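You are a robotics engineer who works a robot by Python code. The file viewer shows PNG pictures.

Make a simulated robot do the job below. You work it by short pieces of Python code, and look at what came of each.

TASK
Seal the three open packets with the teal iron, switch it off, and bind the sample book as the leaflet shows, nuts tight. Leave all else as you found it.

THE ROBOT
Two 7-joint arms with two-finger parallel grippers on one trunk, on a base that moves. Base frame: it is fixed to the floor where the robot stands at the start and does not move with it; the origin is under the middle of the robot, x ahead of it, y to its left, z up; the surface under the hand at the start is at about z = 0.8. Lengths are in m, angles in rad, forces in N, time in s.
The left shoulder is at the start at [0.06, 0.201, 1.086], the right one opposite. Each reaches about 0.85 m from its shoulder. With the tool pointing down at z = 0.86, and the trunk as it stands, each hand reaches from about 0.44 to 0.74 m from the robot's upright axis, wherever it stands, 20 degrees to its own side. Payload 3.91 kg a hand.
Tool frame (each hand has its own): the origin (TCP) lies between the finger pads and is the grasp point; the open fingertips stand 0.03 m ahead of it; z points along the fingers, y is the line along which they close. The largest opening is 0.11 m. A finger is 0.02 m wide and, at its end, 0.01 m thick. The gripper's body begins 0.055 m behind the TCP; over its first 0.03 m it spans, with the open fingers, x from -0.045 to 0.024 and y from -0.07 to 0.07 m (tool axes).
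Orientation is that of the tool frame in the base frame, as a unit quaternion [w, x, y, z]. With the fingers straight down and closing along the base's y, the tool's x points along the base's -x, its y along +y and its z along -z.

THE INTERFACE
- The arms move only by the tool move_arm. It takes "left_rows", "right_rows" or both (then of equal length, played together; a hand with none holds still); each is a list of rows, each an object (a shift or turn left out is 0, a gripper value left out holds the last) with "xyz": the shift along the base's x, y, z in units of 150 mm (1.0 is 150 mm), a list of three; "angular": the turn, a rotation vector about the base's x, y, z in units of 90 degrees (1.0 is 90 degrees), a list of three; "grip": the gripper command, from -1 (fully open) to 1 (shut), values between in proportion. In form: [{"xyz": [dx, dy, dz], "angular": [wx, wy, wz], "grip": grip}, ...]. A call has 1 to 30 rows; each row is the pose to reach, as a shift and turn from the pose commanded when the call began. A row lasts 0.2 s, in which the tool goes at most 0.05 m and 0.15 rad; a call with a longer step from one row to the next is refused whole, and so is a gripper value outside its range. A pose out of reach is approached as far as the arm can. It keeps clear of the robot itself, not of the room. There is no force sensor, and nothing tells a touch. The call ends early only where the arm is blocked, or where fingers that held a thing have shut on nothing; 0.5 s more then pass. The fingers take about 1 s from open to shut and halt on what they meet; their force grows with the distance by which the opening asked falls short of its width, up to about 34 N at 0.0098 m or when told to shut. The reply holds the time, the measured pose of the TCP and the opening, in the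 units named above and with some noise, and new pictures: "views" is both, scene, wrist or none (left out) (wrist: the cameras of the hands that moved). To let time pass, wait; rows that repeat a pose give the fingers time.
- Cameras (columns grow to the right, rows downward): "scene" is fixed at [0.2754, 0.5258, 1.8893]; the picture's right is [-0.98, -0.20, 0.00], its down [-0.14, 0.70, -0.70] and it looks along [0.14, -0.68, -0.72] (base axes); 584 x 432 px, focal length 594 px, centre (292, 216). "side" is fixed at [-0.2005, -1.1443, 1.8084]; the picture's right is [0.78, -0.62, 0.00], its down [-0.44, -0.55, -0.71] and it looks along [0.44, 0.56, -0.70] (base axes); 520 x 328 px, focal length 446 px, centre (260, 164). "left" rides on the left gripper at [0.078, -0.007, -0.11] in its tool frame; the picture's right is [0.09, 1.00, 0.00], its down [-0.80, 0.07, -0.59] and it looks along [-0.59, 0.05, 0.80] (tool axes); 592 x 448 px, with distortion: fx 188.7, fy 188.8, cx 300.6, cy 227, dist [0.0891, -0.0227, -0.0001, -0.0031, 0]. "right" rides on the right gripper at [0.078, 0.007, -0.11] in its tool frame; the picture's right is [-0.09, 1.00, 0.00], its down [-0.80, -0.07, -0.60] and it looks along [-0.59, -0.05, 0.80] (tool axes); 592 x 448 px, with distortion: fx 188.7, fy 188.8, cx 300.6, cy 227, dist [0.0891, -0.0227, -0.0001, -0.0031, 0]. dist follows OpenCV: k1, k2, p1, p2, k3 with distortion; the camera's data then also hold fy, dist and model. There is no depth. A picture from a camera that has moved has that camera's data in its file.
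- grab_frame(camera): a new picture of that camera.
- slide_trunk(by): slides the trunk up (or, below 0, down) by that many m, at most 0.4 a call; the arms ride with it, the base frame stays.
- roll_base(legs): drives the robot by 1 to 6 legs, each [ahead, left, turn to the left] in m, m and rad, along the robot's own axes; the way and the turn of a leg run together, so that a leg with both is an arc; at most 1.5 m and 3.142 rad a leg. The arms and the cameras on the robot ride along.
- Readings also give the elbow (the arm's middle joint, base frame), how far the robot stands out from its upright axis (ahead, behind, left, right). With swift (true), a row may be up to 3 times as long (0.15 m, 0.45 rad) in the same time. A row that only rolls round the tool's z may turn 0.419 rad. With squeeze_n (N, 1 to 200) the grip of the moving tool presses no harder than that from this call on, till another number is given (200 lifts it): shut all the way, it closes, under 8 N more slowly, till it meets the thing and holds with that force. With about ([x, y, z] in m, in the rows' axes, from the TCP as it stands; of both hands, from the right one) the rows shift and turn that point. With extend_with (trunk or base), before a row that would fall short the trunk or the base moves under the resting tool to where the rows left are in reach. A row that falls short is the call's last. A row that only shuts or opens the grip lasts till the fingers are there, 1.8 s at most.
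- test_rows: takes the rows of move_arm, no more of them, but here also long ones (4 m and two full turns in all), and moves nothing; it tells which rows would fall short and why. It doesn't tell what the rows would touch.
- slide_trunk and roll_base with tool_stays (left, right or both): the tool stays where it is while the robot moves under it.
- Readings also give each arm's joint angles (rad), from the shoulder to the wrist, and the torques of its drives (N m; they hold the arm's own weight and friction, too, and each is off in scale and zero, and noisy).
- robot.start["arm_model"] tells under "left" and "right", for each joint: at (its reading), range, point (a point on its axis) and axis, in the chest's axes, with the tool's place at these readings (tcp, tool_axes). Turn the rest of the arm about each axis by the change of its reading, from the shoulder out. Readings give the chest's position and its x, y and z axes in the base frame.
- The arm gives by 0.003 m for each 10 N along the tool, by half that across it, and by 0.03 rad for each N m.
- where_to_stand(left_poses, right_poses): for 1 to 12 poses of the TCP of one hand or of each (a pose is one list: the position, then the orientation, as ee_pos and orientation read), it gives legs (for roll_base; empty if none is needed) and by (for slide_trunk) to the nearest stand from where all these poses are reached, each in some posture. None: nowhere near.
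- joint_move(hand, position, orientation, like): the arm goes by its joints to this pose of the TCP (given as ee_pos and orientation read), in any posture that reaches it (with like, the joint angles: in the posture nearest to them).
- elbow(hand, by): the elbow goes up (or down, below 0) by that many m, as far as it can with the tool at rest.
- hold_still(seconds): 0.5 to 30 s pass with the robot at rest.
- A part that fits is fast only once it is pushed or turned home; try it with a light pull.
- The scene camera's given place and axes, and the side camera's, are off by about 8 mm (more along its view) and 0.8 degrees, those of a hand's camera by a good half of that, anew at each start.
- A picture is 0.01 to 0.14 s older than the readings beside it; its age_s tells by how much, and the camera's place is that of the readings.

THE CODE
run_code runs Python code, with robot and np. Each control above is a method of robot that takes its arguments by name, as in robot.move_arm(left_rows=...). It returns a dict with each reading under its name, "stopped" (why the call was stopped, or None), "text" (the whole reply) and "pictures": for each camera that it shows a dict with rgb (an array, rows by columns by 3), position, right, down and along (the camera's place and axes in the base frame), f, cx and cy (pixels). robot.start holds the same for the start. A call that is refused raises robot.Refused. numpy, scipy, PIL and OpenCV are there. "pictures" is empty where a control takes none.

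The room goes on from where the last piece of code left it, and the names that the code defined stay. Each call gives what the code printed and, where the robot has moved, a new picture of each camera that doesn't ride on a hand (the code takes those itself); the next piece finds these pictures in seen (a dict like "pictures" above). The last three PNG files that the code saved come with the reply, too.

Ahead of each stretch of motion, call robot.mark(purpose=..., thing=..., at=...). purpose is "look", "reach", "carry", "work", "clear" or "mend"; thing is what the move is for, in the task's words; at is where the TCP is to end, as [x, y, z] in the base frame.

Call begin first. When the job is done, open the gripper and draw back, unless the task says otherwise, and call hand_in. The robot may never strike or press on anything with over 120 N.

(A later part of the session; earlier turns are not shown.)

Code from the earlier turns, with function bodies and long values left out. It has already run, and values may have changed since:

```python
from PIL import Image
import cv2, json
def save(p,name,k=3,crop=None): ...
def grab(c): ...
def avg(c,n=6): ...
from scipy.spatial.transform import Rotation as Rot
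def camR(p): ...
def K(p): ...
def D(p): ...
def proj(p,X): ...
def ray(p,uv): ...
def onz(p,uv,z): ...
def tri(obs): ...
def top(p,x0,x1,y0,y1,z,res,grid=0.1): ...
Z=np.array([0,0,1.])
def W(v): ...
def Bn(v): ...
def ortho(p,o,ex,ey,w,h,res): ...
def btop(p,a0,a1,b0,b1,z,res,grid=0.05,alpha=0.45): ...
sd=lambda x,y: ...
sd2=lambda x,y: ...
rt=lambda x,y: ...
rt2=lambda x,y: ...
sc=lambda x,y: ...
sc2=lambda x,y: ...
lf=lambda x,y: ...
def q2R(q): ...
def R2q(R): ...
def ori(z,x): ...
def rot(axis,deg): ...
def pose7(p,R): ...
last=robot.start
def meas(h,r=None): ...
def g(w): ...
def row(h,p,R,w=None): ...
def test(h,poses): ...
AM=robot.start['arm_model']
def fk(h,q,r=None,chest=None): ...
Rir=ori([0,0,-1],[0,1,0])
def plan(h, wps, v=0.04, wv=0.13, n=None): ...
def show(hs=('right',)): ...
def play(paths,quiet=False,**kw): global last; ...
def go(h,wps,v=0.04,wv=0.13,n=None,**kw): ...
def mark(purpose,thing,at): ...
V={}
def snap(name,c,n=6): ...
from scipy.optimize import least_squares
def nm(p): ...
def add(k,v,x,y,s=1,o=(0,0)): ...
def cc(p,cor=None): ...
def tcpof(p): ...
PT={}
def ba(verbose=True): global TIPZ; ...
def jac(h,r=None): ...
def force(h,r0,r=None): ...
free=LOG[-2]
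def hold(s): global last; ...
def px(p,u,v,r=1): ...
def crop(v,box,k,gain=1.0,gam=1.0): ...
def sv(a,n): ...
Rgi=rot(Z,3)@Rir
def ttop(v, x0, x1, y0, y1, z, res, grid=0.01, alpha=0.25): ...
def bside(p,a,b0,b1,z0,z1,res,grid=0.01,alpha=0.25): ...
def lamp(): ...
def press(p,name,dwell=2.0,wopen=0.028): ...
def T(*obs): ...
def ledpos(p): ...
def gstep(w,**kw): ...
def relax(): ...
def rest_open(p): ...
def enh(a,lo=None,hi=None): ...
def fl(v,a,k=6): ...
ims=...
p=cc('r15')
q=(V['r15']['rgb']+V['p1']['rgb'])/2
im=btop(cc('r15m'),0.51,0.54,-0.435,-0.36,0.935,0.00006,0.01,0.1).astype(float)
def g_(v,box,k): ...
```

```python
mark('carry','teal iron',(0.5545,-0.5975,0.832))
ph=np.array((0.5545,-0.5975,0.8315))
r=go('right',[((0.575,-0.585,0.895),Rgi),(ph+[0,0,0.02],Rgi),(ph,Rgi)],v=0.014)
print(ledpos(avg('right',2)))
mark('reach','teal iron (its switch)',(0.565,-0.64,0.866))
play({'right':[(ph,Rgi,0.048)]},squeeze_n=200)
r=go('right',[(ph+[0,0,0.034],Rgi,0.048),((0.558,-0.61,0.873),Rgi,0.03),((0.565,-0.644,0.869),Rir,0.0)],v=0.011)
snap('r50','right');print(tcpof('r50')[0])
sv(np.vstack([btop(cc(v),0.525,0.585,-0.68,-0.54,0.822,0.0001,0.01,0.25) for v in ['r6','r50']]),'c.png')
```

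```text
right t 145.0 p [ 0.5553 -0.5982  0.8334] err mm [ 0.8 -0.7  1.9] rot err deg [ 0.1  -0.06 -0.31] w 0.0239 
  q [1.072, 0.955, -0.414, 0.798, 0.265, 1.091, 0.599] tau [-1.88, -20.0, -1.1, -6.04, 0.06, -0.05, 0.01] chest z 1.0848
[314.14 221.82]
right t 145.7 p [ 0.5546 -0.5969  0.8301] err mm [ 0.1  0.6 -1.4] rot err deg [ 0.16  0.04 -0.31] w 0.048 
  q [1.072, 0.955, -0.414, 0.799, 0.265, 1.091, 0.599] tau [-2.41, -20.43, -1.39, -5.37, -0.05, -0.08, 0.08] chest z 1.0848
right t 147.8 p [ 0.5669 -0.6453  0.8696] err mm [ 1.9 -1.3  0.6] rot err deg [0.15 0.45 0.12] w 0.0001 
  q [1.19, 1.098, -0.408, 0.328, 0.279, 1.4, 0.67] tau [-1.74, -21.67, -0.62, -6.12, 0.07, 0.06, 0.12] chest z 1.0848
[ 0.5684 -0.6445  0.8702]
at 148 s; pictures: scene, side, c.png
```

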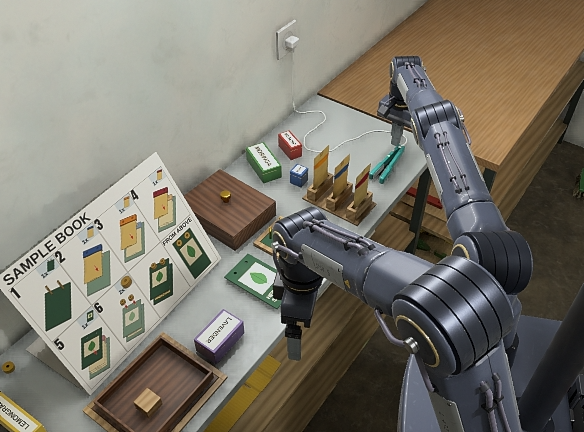

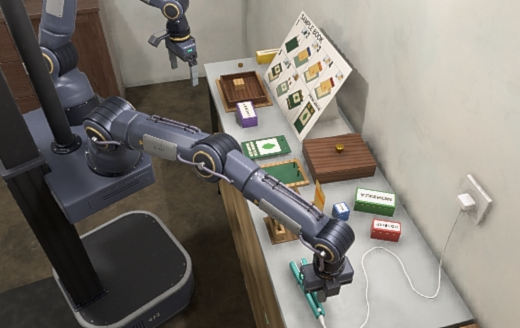

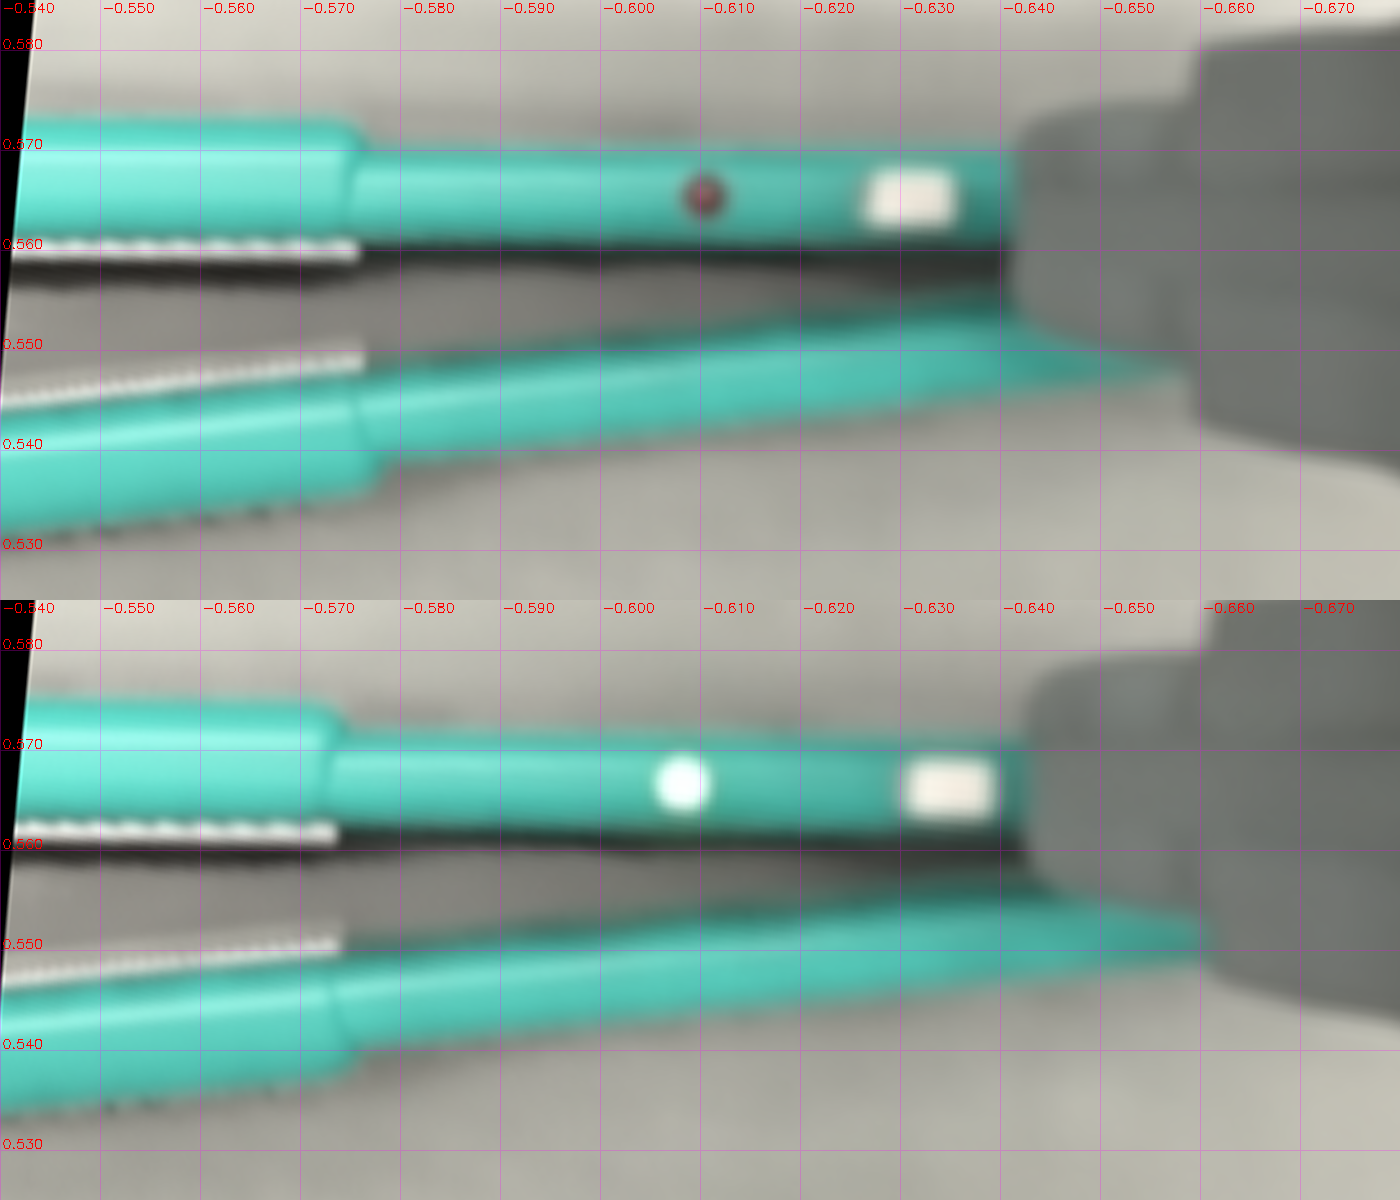

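```python
mark('work','teal iron (switch off)',(0.566,-0.63,0.855))
r=go('right',[((0.564,-0.638,0.862),Rir),((0.564,-0.638,0.8485),Rir),((0.564,-0.638,0.848),Rir),((0.5643,-0.6255,0.848),Rir)],v=0.006)
print(force('right',free))
snap('r51','right');print(tcpof('r51')[0])
sv(np.vstack([btop(cc(v),0.525,0.585,-0.68,-0.54,0.822,0.0001,0.01,0.25) for v in ['r50','r51']]),'c.png')
```

```text
right t 149.5 p [ 0.5644 -0.6288  0.8554] err mm [ 0.1 -3.3  7.4] rot err deg [-0.19  0.12  0.12] w 0.0001 
  q [1.138, 1.037, -0.412, 0.527, 0.271, 1.265, 0.66] tau [-3.01, -13.06, 0.06, -1.42, 0.35, 0.58, 0.13] chest z 1.086
[ -1.    4.5 -11.2]
[ 0.5652 -0.6283  0.8559]
at 149 s; pictures: scene, side, c.png
```

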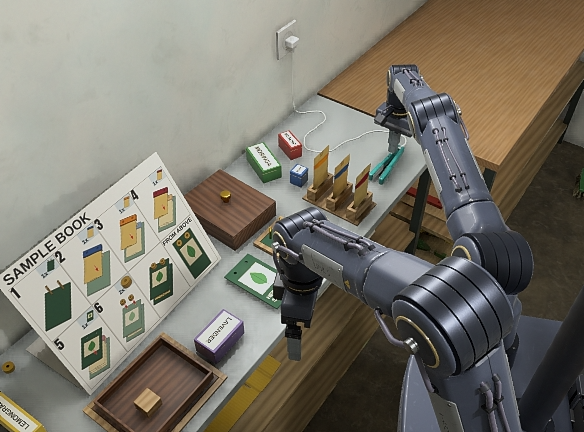

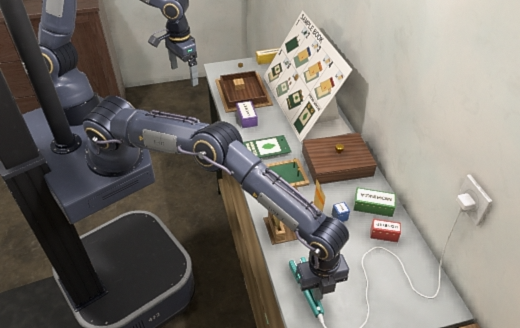

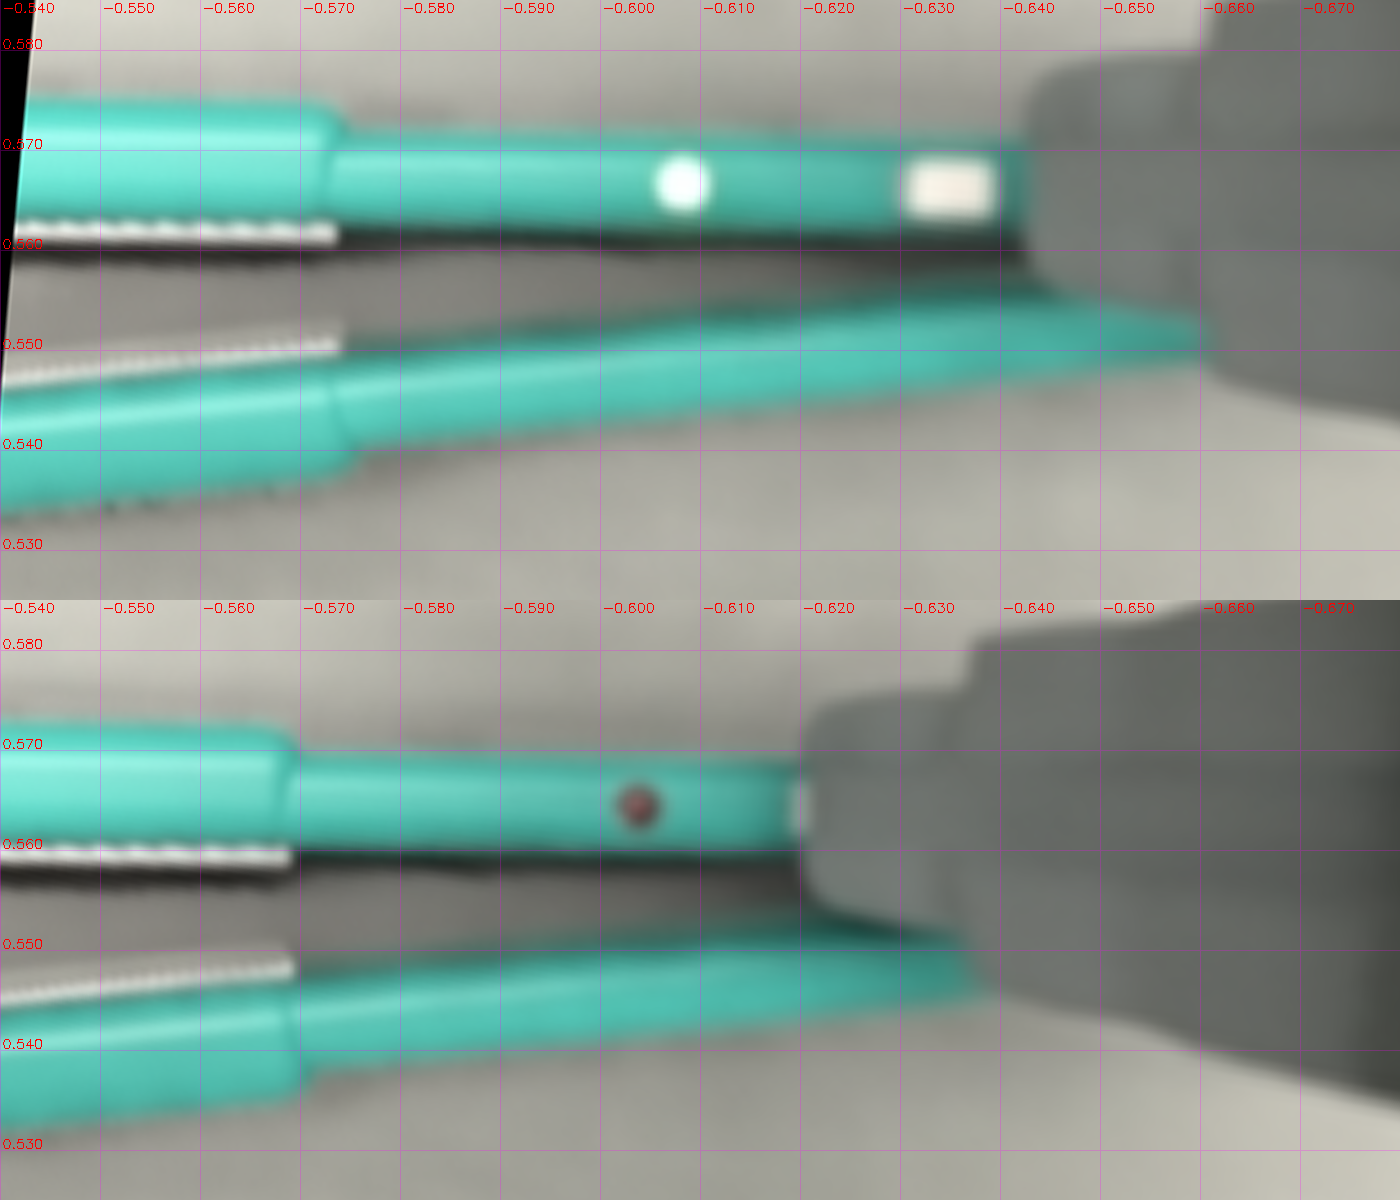

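```python
def Rgrasp(phi): f=np.radians(phi);return ori([-np.sin(f),0,-np.cos(f)],[1,0,0])
for phi in [32,38]:
    Rg=Rgrasp(phi);Rp=rot([0,1,0],-90)@Rg;Rm=rot([0,1,0],-45)@Rg;d=0.026
    tc=lambda c,R:np.array(c)-d*R[:,2]
    print(phi,Rp[:,2],Rp[:,0])
    for a in [0.589,0.65,0.528]:
        test('right',[((0.565,-0.6,0.93),Rir),(tc((a,-0.392,0.97),Rg),Rg),(tc((a,-0.392,0.893),Rg),Rg),(tc((a,-0.392,0.94),Rg),Rg),(tc((a,-0.29,0.94),Rg),Rg),(tc((0.575,-0.23,0.92),Rm),Rm),(tc((0.575,-0.196,0.87),Rp),Rp),(tc((0.575,-0.196,0.825),Rp),Rp)])
```

```text
32 [ 0.848   0.     -0.5299] [0.5299 0.     0.848 ]
every row is in reach
right hand would fall short: row 2, 3, 4, 5 (row 2: joint 4, 6 at its end (1 is at the shoulder); short by 0.058 m and 0.401 rad; another posture of the arm reaches the last pose; with extend_with the robot looks for a place from which the rows are in reach)
every row is in reach
38 [ 0.788   0.     -0.6157] [0.6157 0.     0.788 ]
right hand would fall short: row 2 (row 2: joint 6 at its end (1 is at the shoulder); short by 0.014 m and 0.105 rad; another posture of the arm reaches the last pose; with extend_with the robot looks for a place from which the rows are in reach)
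right hand would fall short: row 2, 3, 4, 5 (row 2: joint 6 at its end (1 is at the shoulder); short by 0.079 m and 0.559 rad; another posture of the arm reaches the last pose; with extend_with the robot looks for a place from which the rows are in reach)
every row is in reach
at 149 s; pictures: scene, side
```

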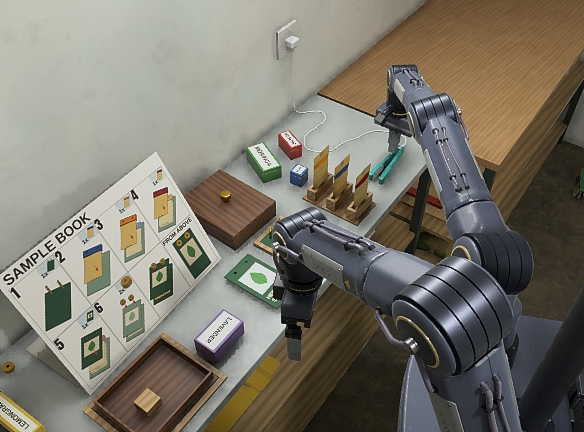

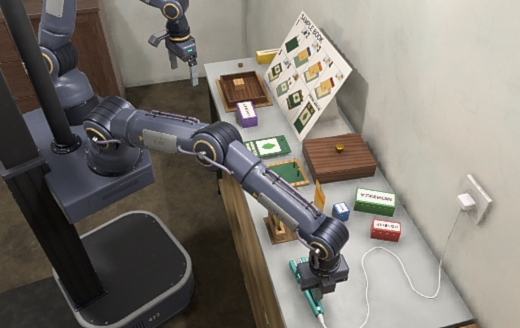

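```python
snap('scene52','scene',10);snap('side52','side',10);snap('left52','left',10)
print('side wall on floor',[Bn(onz(cc('left0'),(x/2.5,y/2.5),0)) for x,y in [(1100,645),(1355,465)]],[Bn(onz(cc('right0'),(x/2.5,y/2.5),0)) for x,y in [(1350,575),(1478,467)]])
print('bench corner',Bn(onz(cc('right0'),(1452/2.5,637/2.5),0.798)),Bn(onz(cc('side52'),(205,63),0.798)))
print('base front',[Bn(onz(cc('left0'),(x/2.5,y/2.5),0.25)) for x,y in [(720,150),(870,165)]],[Bn(onz(cc('right0'),(x/2.5,y/2.5),0.25)) for x,y in [(890,180),(1090,150)]])
sv(crop('scene52',(0,300,110,432),10,1.1,0.85),'a.png');sv(crop('side52',(195,20,385,150),7.5),'b.png');sv(crop('side52',(200,35,280,95),18),'c.png')
```

```text
side wall on floor [array([0.7544, 1.6622, 0.    ]), array([0.036 , 1.6454, 0.    ])] [array([0.6385, 1.6683, 0.    ]), array([0.3033, 1.6342, 0.    ])]
bench corner [0.4755 0.5141 0.798 ] [0.481  0.5311 0.798 ]
base front [array([0.2641, 0.0048, 0.25  ]), array([0.1741, 0.1986, 0.25  ])] [array([ 0.2823, -0.0344,  0.25  ]), array([0.1725, 0.2096, 0.25  ])]
at 149 s; pictures: a.png, b.png, c.png
```

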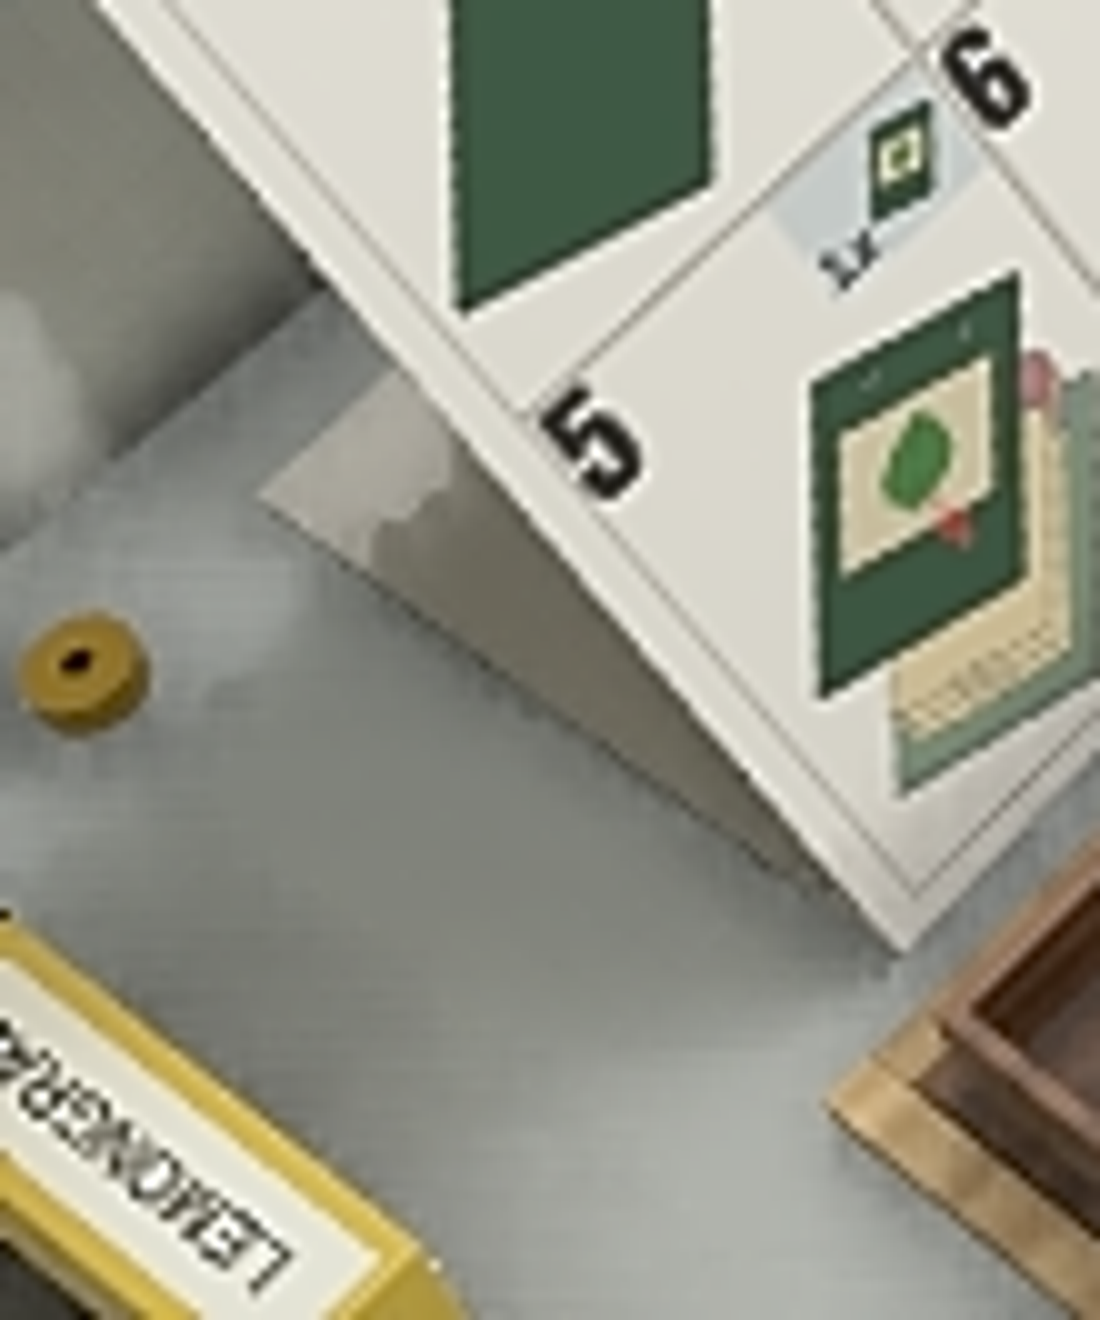

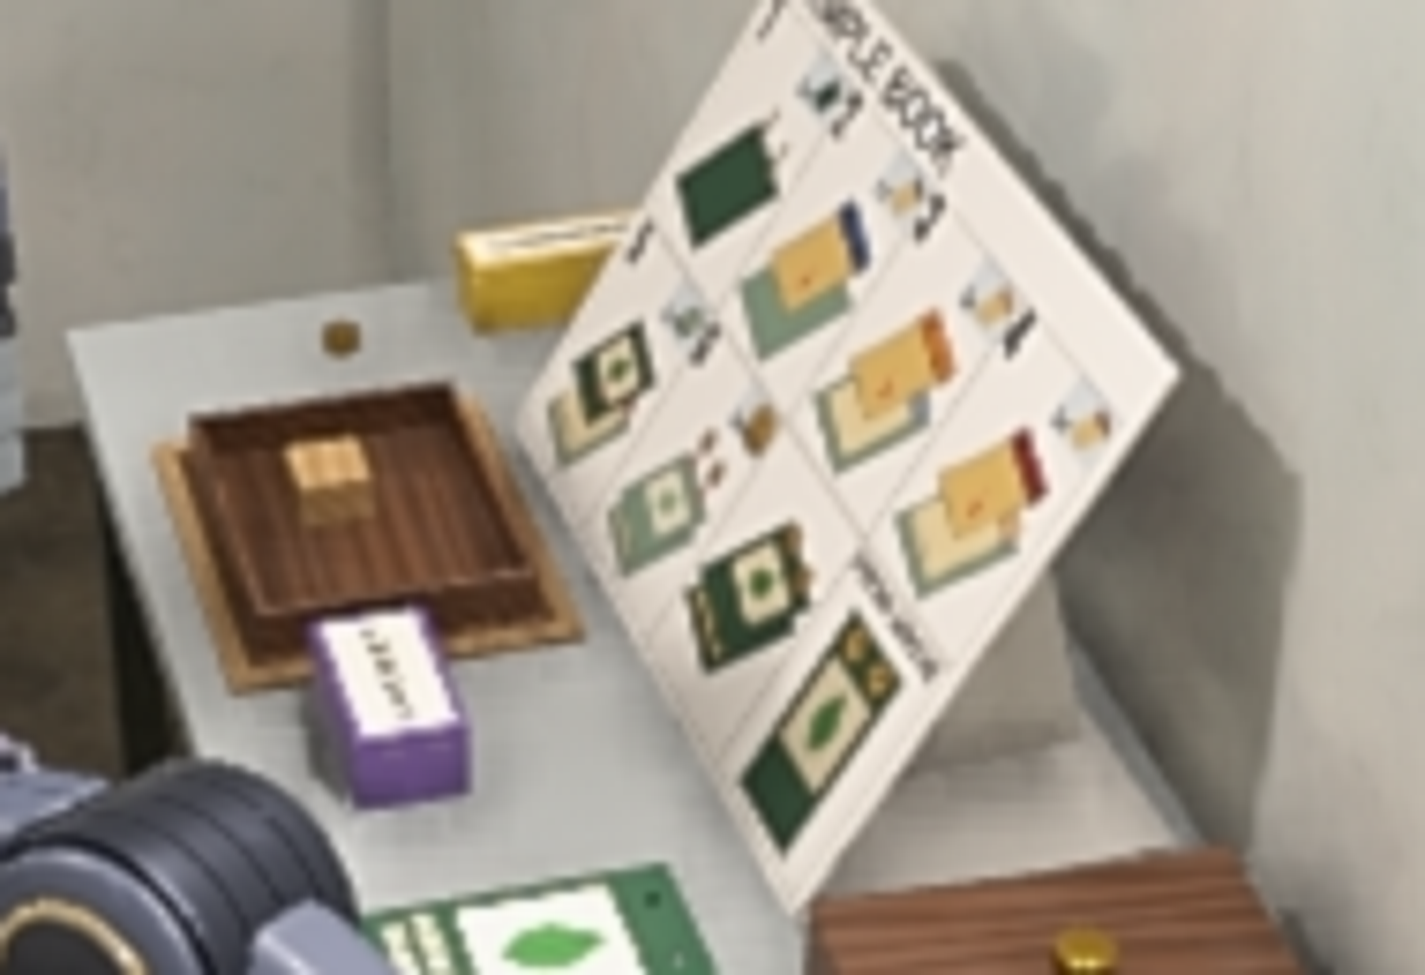

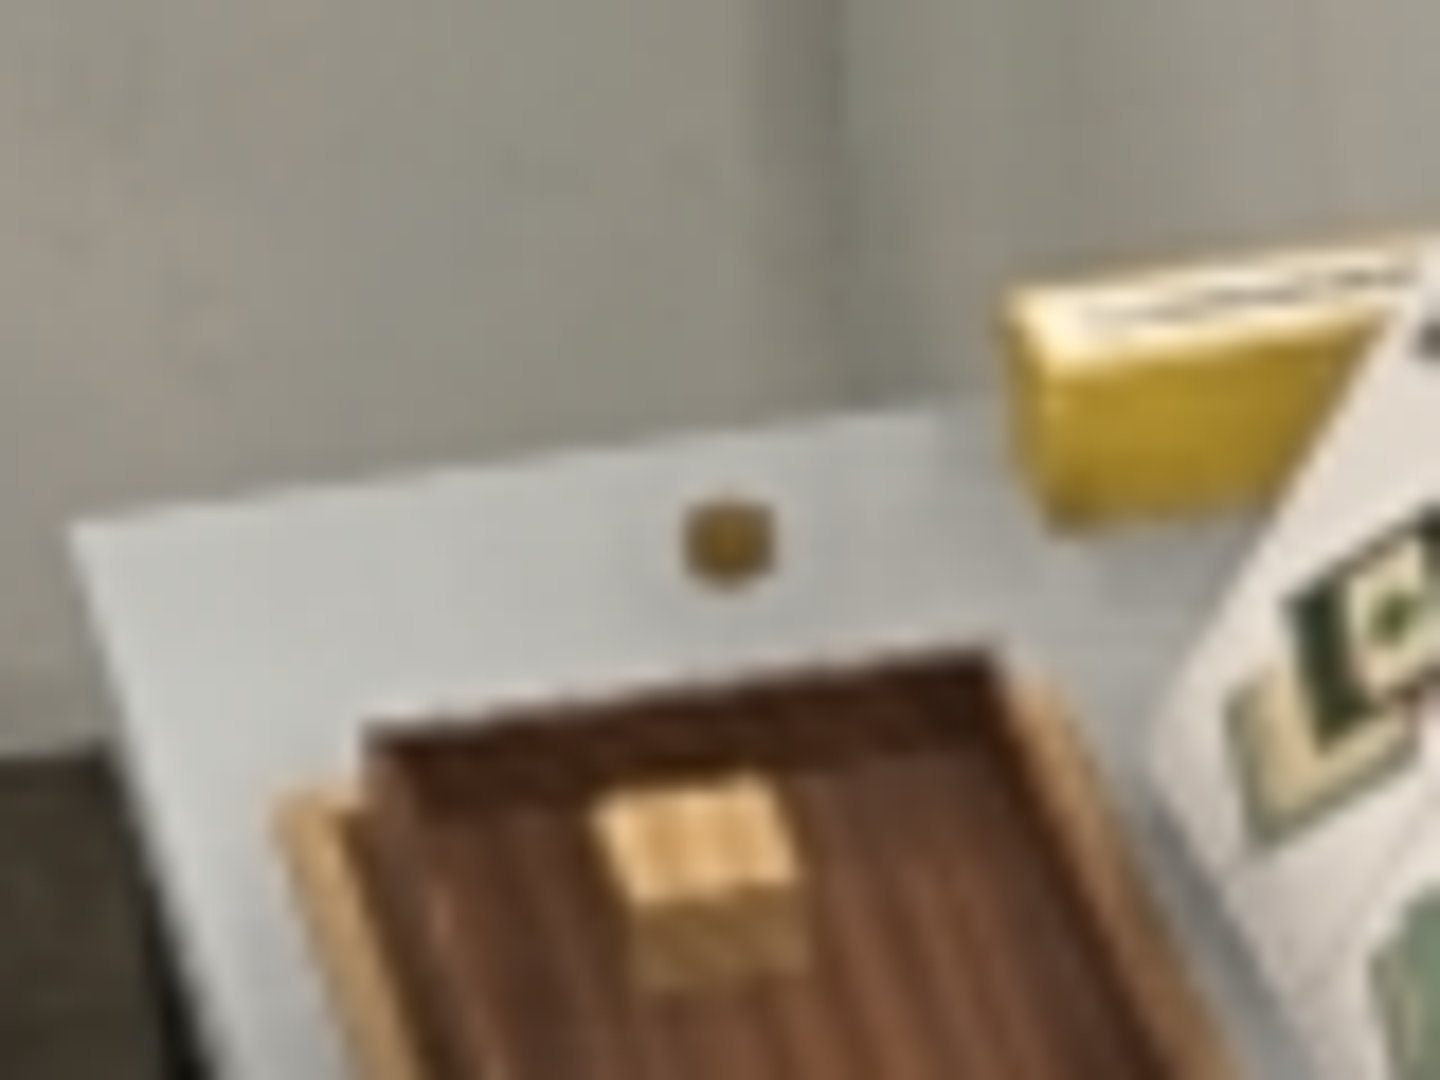

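```python
N1=Bn(onz(cc('scene52'),(7.6,366.2),0.81));N2=Bn(onz(cc('side52'),(200+730/18,35+543/18),0.804));print(N1,N2)
print('wall',[Bn(onz(cc('scene52'),(x/10,300+y/10),0.798)) for x,y in [(10,545),(320,290)]])
phi=32;Rg=Rgrasp(phi);Rp=rot([0,1,0],-90)@Rg;d=0.026
def Rtilt(az,t):
    # tool leans so that the hand is off toward azimuth az (deg, from +a toward +b); camera on the upper side or lower side
    u=np.array([np.cos(np.radians(az)),np.sin(np.radians(az)),0]);t=np.radians(t);return ori(-u*np.sin(t)-Z*np.cos(t),u)
Rn1=Rtilt(140,35);Rd=ori([0,0,-1],[-1,0,0])
rp=[pose7(tc((0.65,-0.392,0.95),Rg),Rg),pose7(tc((0.65,-0.392,0.893),Rg),Rg),pose7(tc((0.528,-0.392,0.893),Rg),Rg),pose7(tc((0.575,-0.196,0.825),Rp),Rp),pose7(tc((0.575,-0.196,0.88),Rp),Rp)]
lp=[pose7(N1-0.025*Rn1[:,2],Rn1),pose7(N2+[0,0,0.03],Rd)]
for kw in [dict(right_poses=rp),dict(right_poses=rp,left_poses=lp),dict(right_poses=rp,left_poses=lp+[pose7((0.651,-0.176,0.88),Rd)]),dict(left_poses=lp+[pose7((0.651,-0.176,0.88),Rd),pose7((0.651,-0.216,0.88),Rd)])]:
    r=robot.where_to_stand(**kw);print(r['text'])
```

```text
[0.875  0.4168 0.81  ] [0.6212 0.4659 0.804 ]
wall [array([0.919 , 0.4059, 0.798 ]), array([0.9184, 0.3283, 0.798 ])]
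legs: [[0.0, -0.3, 0.0], [0.0, 0.0, 0.262]]
by: 0.0
legs: None
by: None
legs: None
by: None
legs: [[0.225, 0.075, 0.0], [0.0, 0.0, -1.571]]
by: 0.0
at 149 s; pictures: scene, side
```

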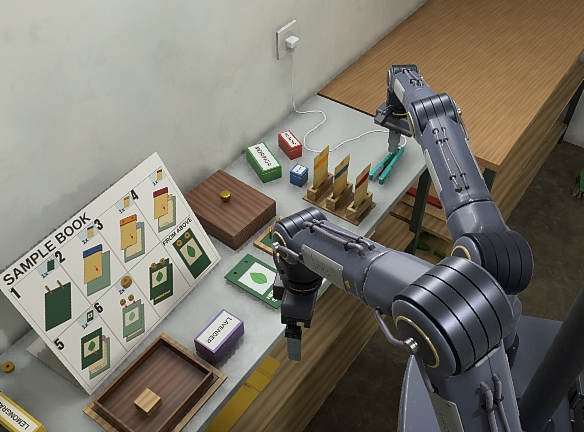

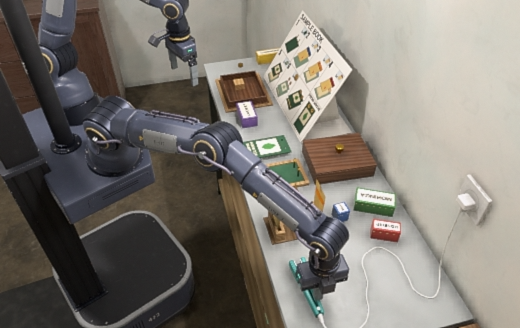

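```python
for ph_ in [28,25,22,19]:
    Rg_=Rgrasp(ph_);print(ph_)
    test('right',[((0.565,-0.6,0.93),Rir),((0.62,-0.4,1.0),Rgrasp(0)),(tc((0.65,-0.392,0.942),Rg_),Rg_),(tc((0.65,-0.392,0.893),Rg_),Rg_),(tc((0.65,-0.392,0.937),Rg_),Rg_),(tc((0.65,-0.29,0.937),Rg_),Rg_)])
def ik(h,p,R,q0,chest=None,wq=1e-3):
    lo,hi=np.array(AM[h]['range']).T
    def f(q):
        pp,RR,_=fk(h,q,chest=chest);return np.concatenate([pp-p,0.3*Rot.from_matrix(RR@R.T).as_rotvec(),wq*(q-q0)])
    s=least_squares(f,np.clip(q0,lo+1e-3,hi-1e-3),bounds=(lo,hi));return s.x,np.linalg.norm(s.fun[:6])
def chest_at(a,b,hd,z=1.086):
    R=rot(Z,hd);return np.array([a,b,z])+R@np.array([0.009,-0.005,0]),R
for base in [(0,0,24.1),(0.06,-0.03,24.1),(0.04,-0.1,24.1)]:
    q=np.array(last['right_joint angles']);print(base)
    for p_,R_ in [((0.6,-0.42,1.0),Rgrasp(0)),(tc((0.65,-0.392,0.945),Rg),Rg),(tc((0.65,-0.392,0.893),Rg),Rg),(tc((0.6,-0.25,0.92),Rgrasp(0)),Rgrasp(0)),(tc((0.575,-0.2,0.9),Rgrasp(-30)),Rgrasp(-30)),(tc((0.575,-0.196,0.87),Rp),Rp),(tc((0.575,-0.196,0.825),Rp),Rp)]:
        q,e=ik('right',np.array(p_),R_,q,chest_at(*base));print('  ',np.round(q,2),round(e,4))
```

```text
28
right hand would fall short: row 3, 4, 5, 6 (row 3: joint 6 at its end (1 is at the shoulder); short by 0.007 m and 0.07 rad; another posture of the arm reaches the last pose; with extend_with the robot looks for a place from which the rows are in reach)
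25
right hand would fall short: row 4, 5 (row 4: joint 4, 6 at its end (1 is at the shoulder); short by 0.019 m and 0.0 rad; another posture of the arm reaches the last pose; with extend_with the robot looks for a place from which the rows are in reach)
22
every row is in reach
19
every row is in reach
(0, 0, 24.1)
   [ 0.36  0.68 -0.92  1.16  0.38  1.22  2.41] 0.0
   [ 0.67  1.16 -0.51  0.21  0.    2.01  2.71] 0.028
   [ 0.72  1.29 -0.47  0.09 -0.    2.01  2.73] 0.0231
   [ 0.25  0.57 -0.44  1.5  -0.06  0.92  2.99] 0.0
   [ 0.05  0.43 -0.55  2.1   0.01 -0.03  2.98] 0.0
   [ 0.42  0.7  -0.27  2.32 -0.13 -1.04  3.  ] 0.0
   [ 0.49  0.87 -0.24  2.25 -0.14 -1.15  3.  ] 0.0
(0.06, -0.03, 24.1)
   [ 0.1   0.59 -1.17  1.49  0.43  1.1   2.31] 0.0
   [ 0.4   1.08 -1.08  0.69  0.4   1.85  2.55] 0.0
   [ 0.43  1.15 -1.06  0.71  0.43  1.76  2.57] 0.0
   [-0.34  0.76 -1.25  1.77  0.59  0.9   2.51] 0.0
   [-0.13  0.37 -0.64  2.32  0.35 -0.16  2.71] 0.0
   [ 0.34  0.77 -0.28  2.51 -0.03 -1.29  3.  ] 0.0
   [ 0.41  0.96 -0.24  2.43 -0.05 -1.41  3.  ] 0.0
(0.04, -0.1, 24.1)
   [-0.13  0.7  -1.32  1.54  0.55  1.12  2.37] 0.0
   [ 0.27  1.15 -1.19  0.69  0.54  1.9   2.64] 0.0
   [ 0.3   1.22 -1.17  0.71  0.57  1.81  2.65] 0.0
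   [-0.5   0.99 -1.39  1.71  0.82  1.04  2.54] 0.0
   [-0.85  1.31 -1.54  2.23  1.87  0.8   1.88] 0.0
   [-0.96  2.06 -1.45  2.42  2.86  1.07  1.86] 0.0113
   [-0.95  2.06 -1.38  2.34  2.86  0.99  1.85] 0.0344
at 149 s; pictures: scene, side
```

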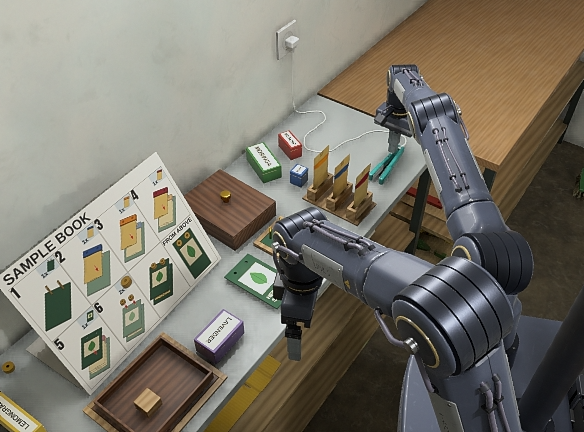

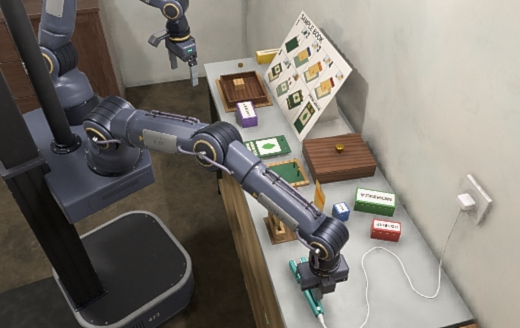

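```python
mark('reach','blue packet',tc((0.589,-0.392,0.893),Rg))
r=go('right',[((0.565,-0.629,0.87),Rir,0.0),((0.575,-0.56,0.975),rot(Z,-35)@Rir,0.06),((0.592,-0.46,1.005),rot(Z,20)@Rgrasp(15),0.095),(tc((0.589,-0.392,0.958),Rg),Rg,0.095)],v=0.035,wv=0.12)
snap('r53','right');print(tcpof('r53')[0]);snap('scene53','scene');snap('side53','side')
save(V['r53'],'a.png',2.5)
```

```text
right t 153.3 p [ 0.6034 -0.392   0.9834] err mm [0.6 0.  3.4] rot err deg [0.01 0.17 0.06] w 0.0949 
  q [0.497, 0.967, -0.819, 0.661, 0.166, 1.861, 2.59] tau [-4.03, -18.41, -1.98, -5.36, -0.31, 0.48, 0.11] chest z 1.0872
[ 0.6041 -0.392   0.9837]
at 153 s; pictures: scene, side, a.png
```

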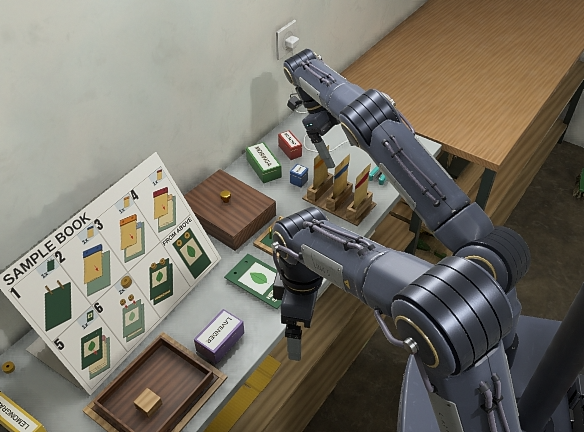

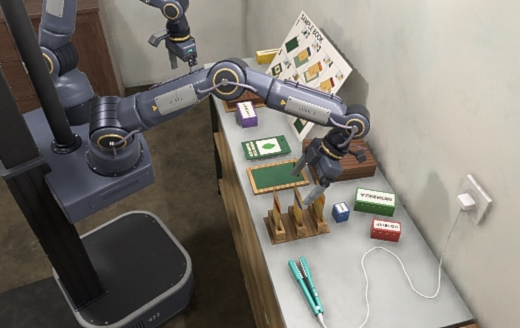

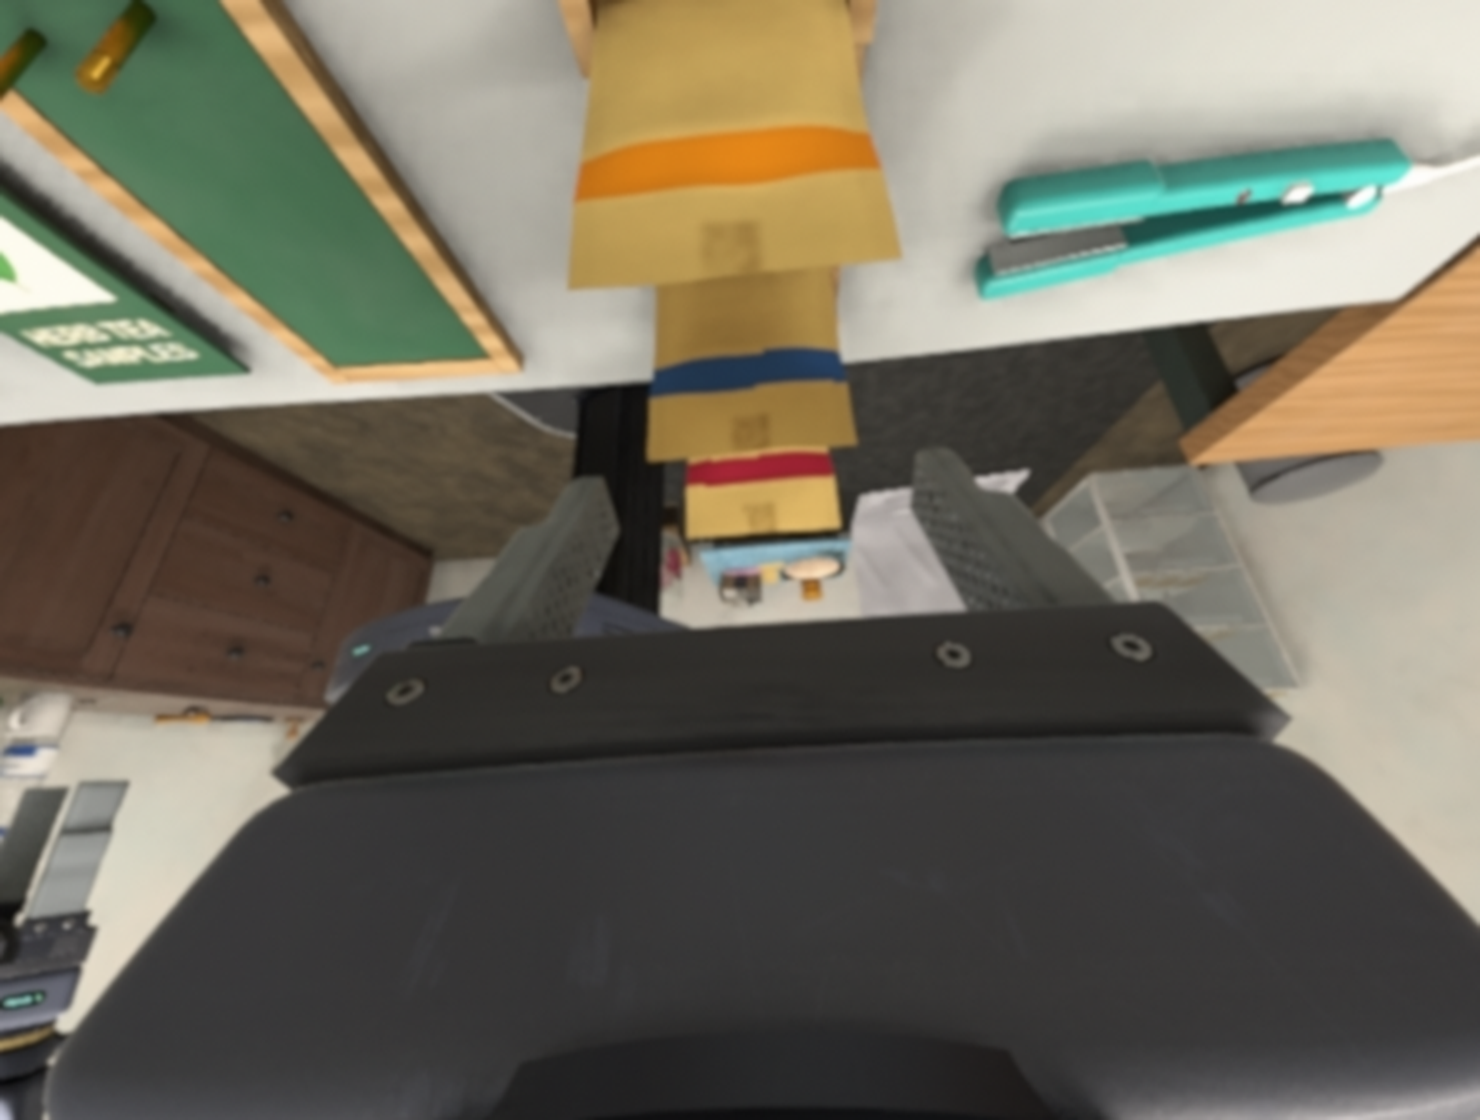

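```python
snap('r53','right',16)
a=crop('r53',(220,40,370,225),8).astype(float);sv(np.clip((a-np.array([190,160,85]))*2+np.array([190,160,85]),0,255).astype(np.uint8),'a.png')
sv(crop('r53',(0,0,220,170),6.5),'b.png')
sv(crop('scene53',(215,215,315,320),12),'c.png')
for k in ['or+','or-','blue+','blue-','red+','red-','jig n-','jig n+','post- t','post- b','post+ b','cov n-','cov n+']: print(k,np.round(proj(cc('r53'),W(PT[k])),1))
```

```text
or+ [228.7 108.3]
or- [365.   92.1]
blue+ [260.7 178.2]
blue- [344.8 171.8]
red+ [276.3 211.3]
red- [337.9 206.6]
jig n- [208.7 147.8]
jig n+ [134.7 151.2]
post- t [33.7 32.1]
post- b [58.1  0.1]
post+ b [15.1 12.1]
cov n- [100.7 149. ]
cov n+ [ 41.8 149.9]
at 153 s; pictures: a.png, b.png, c.png
```

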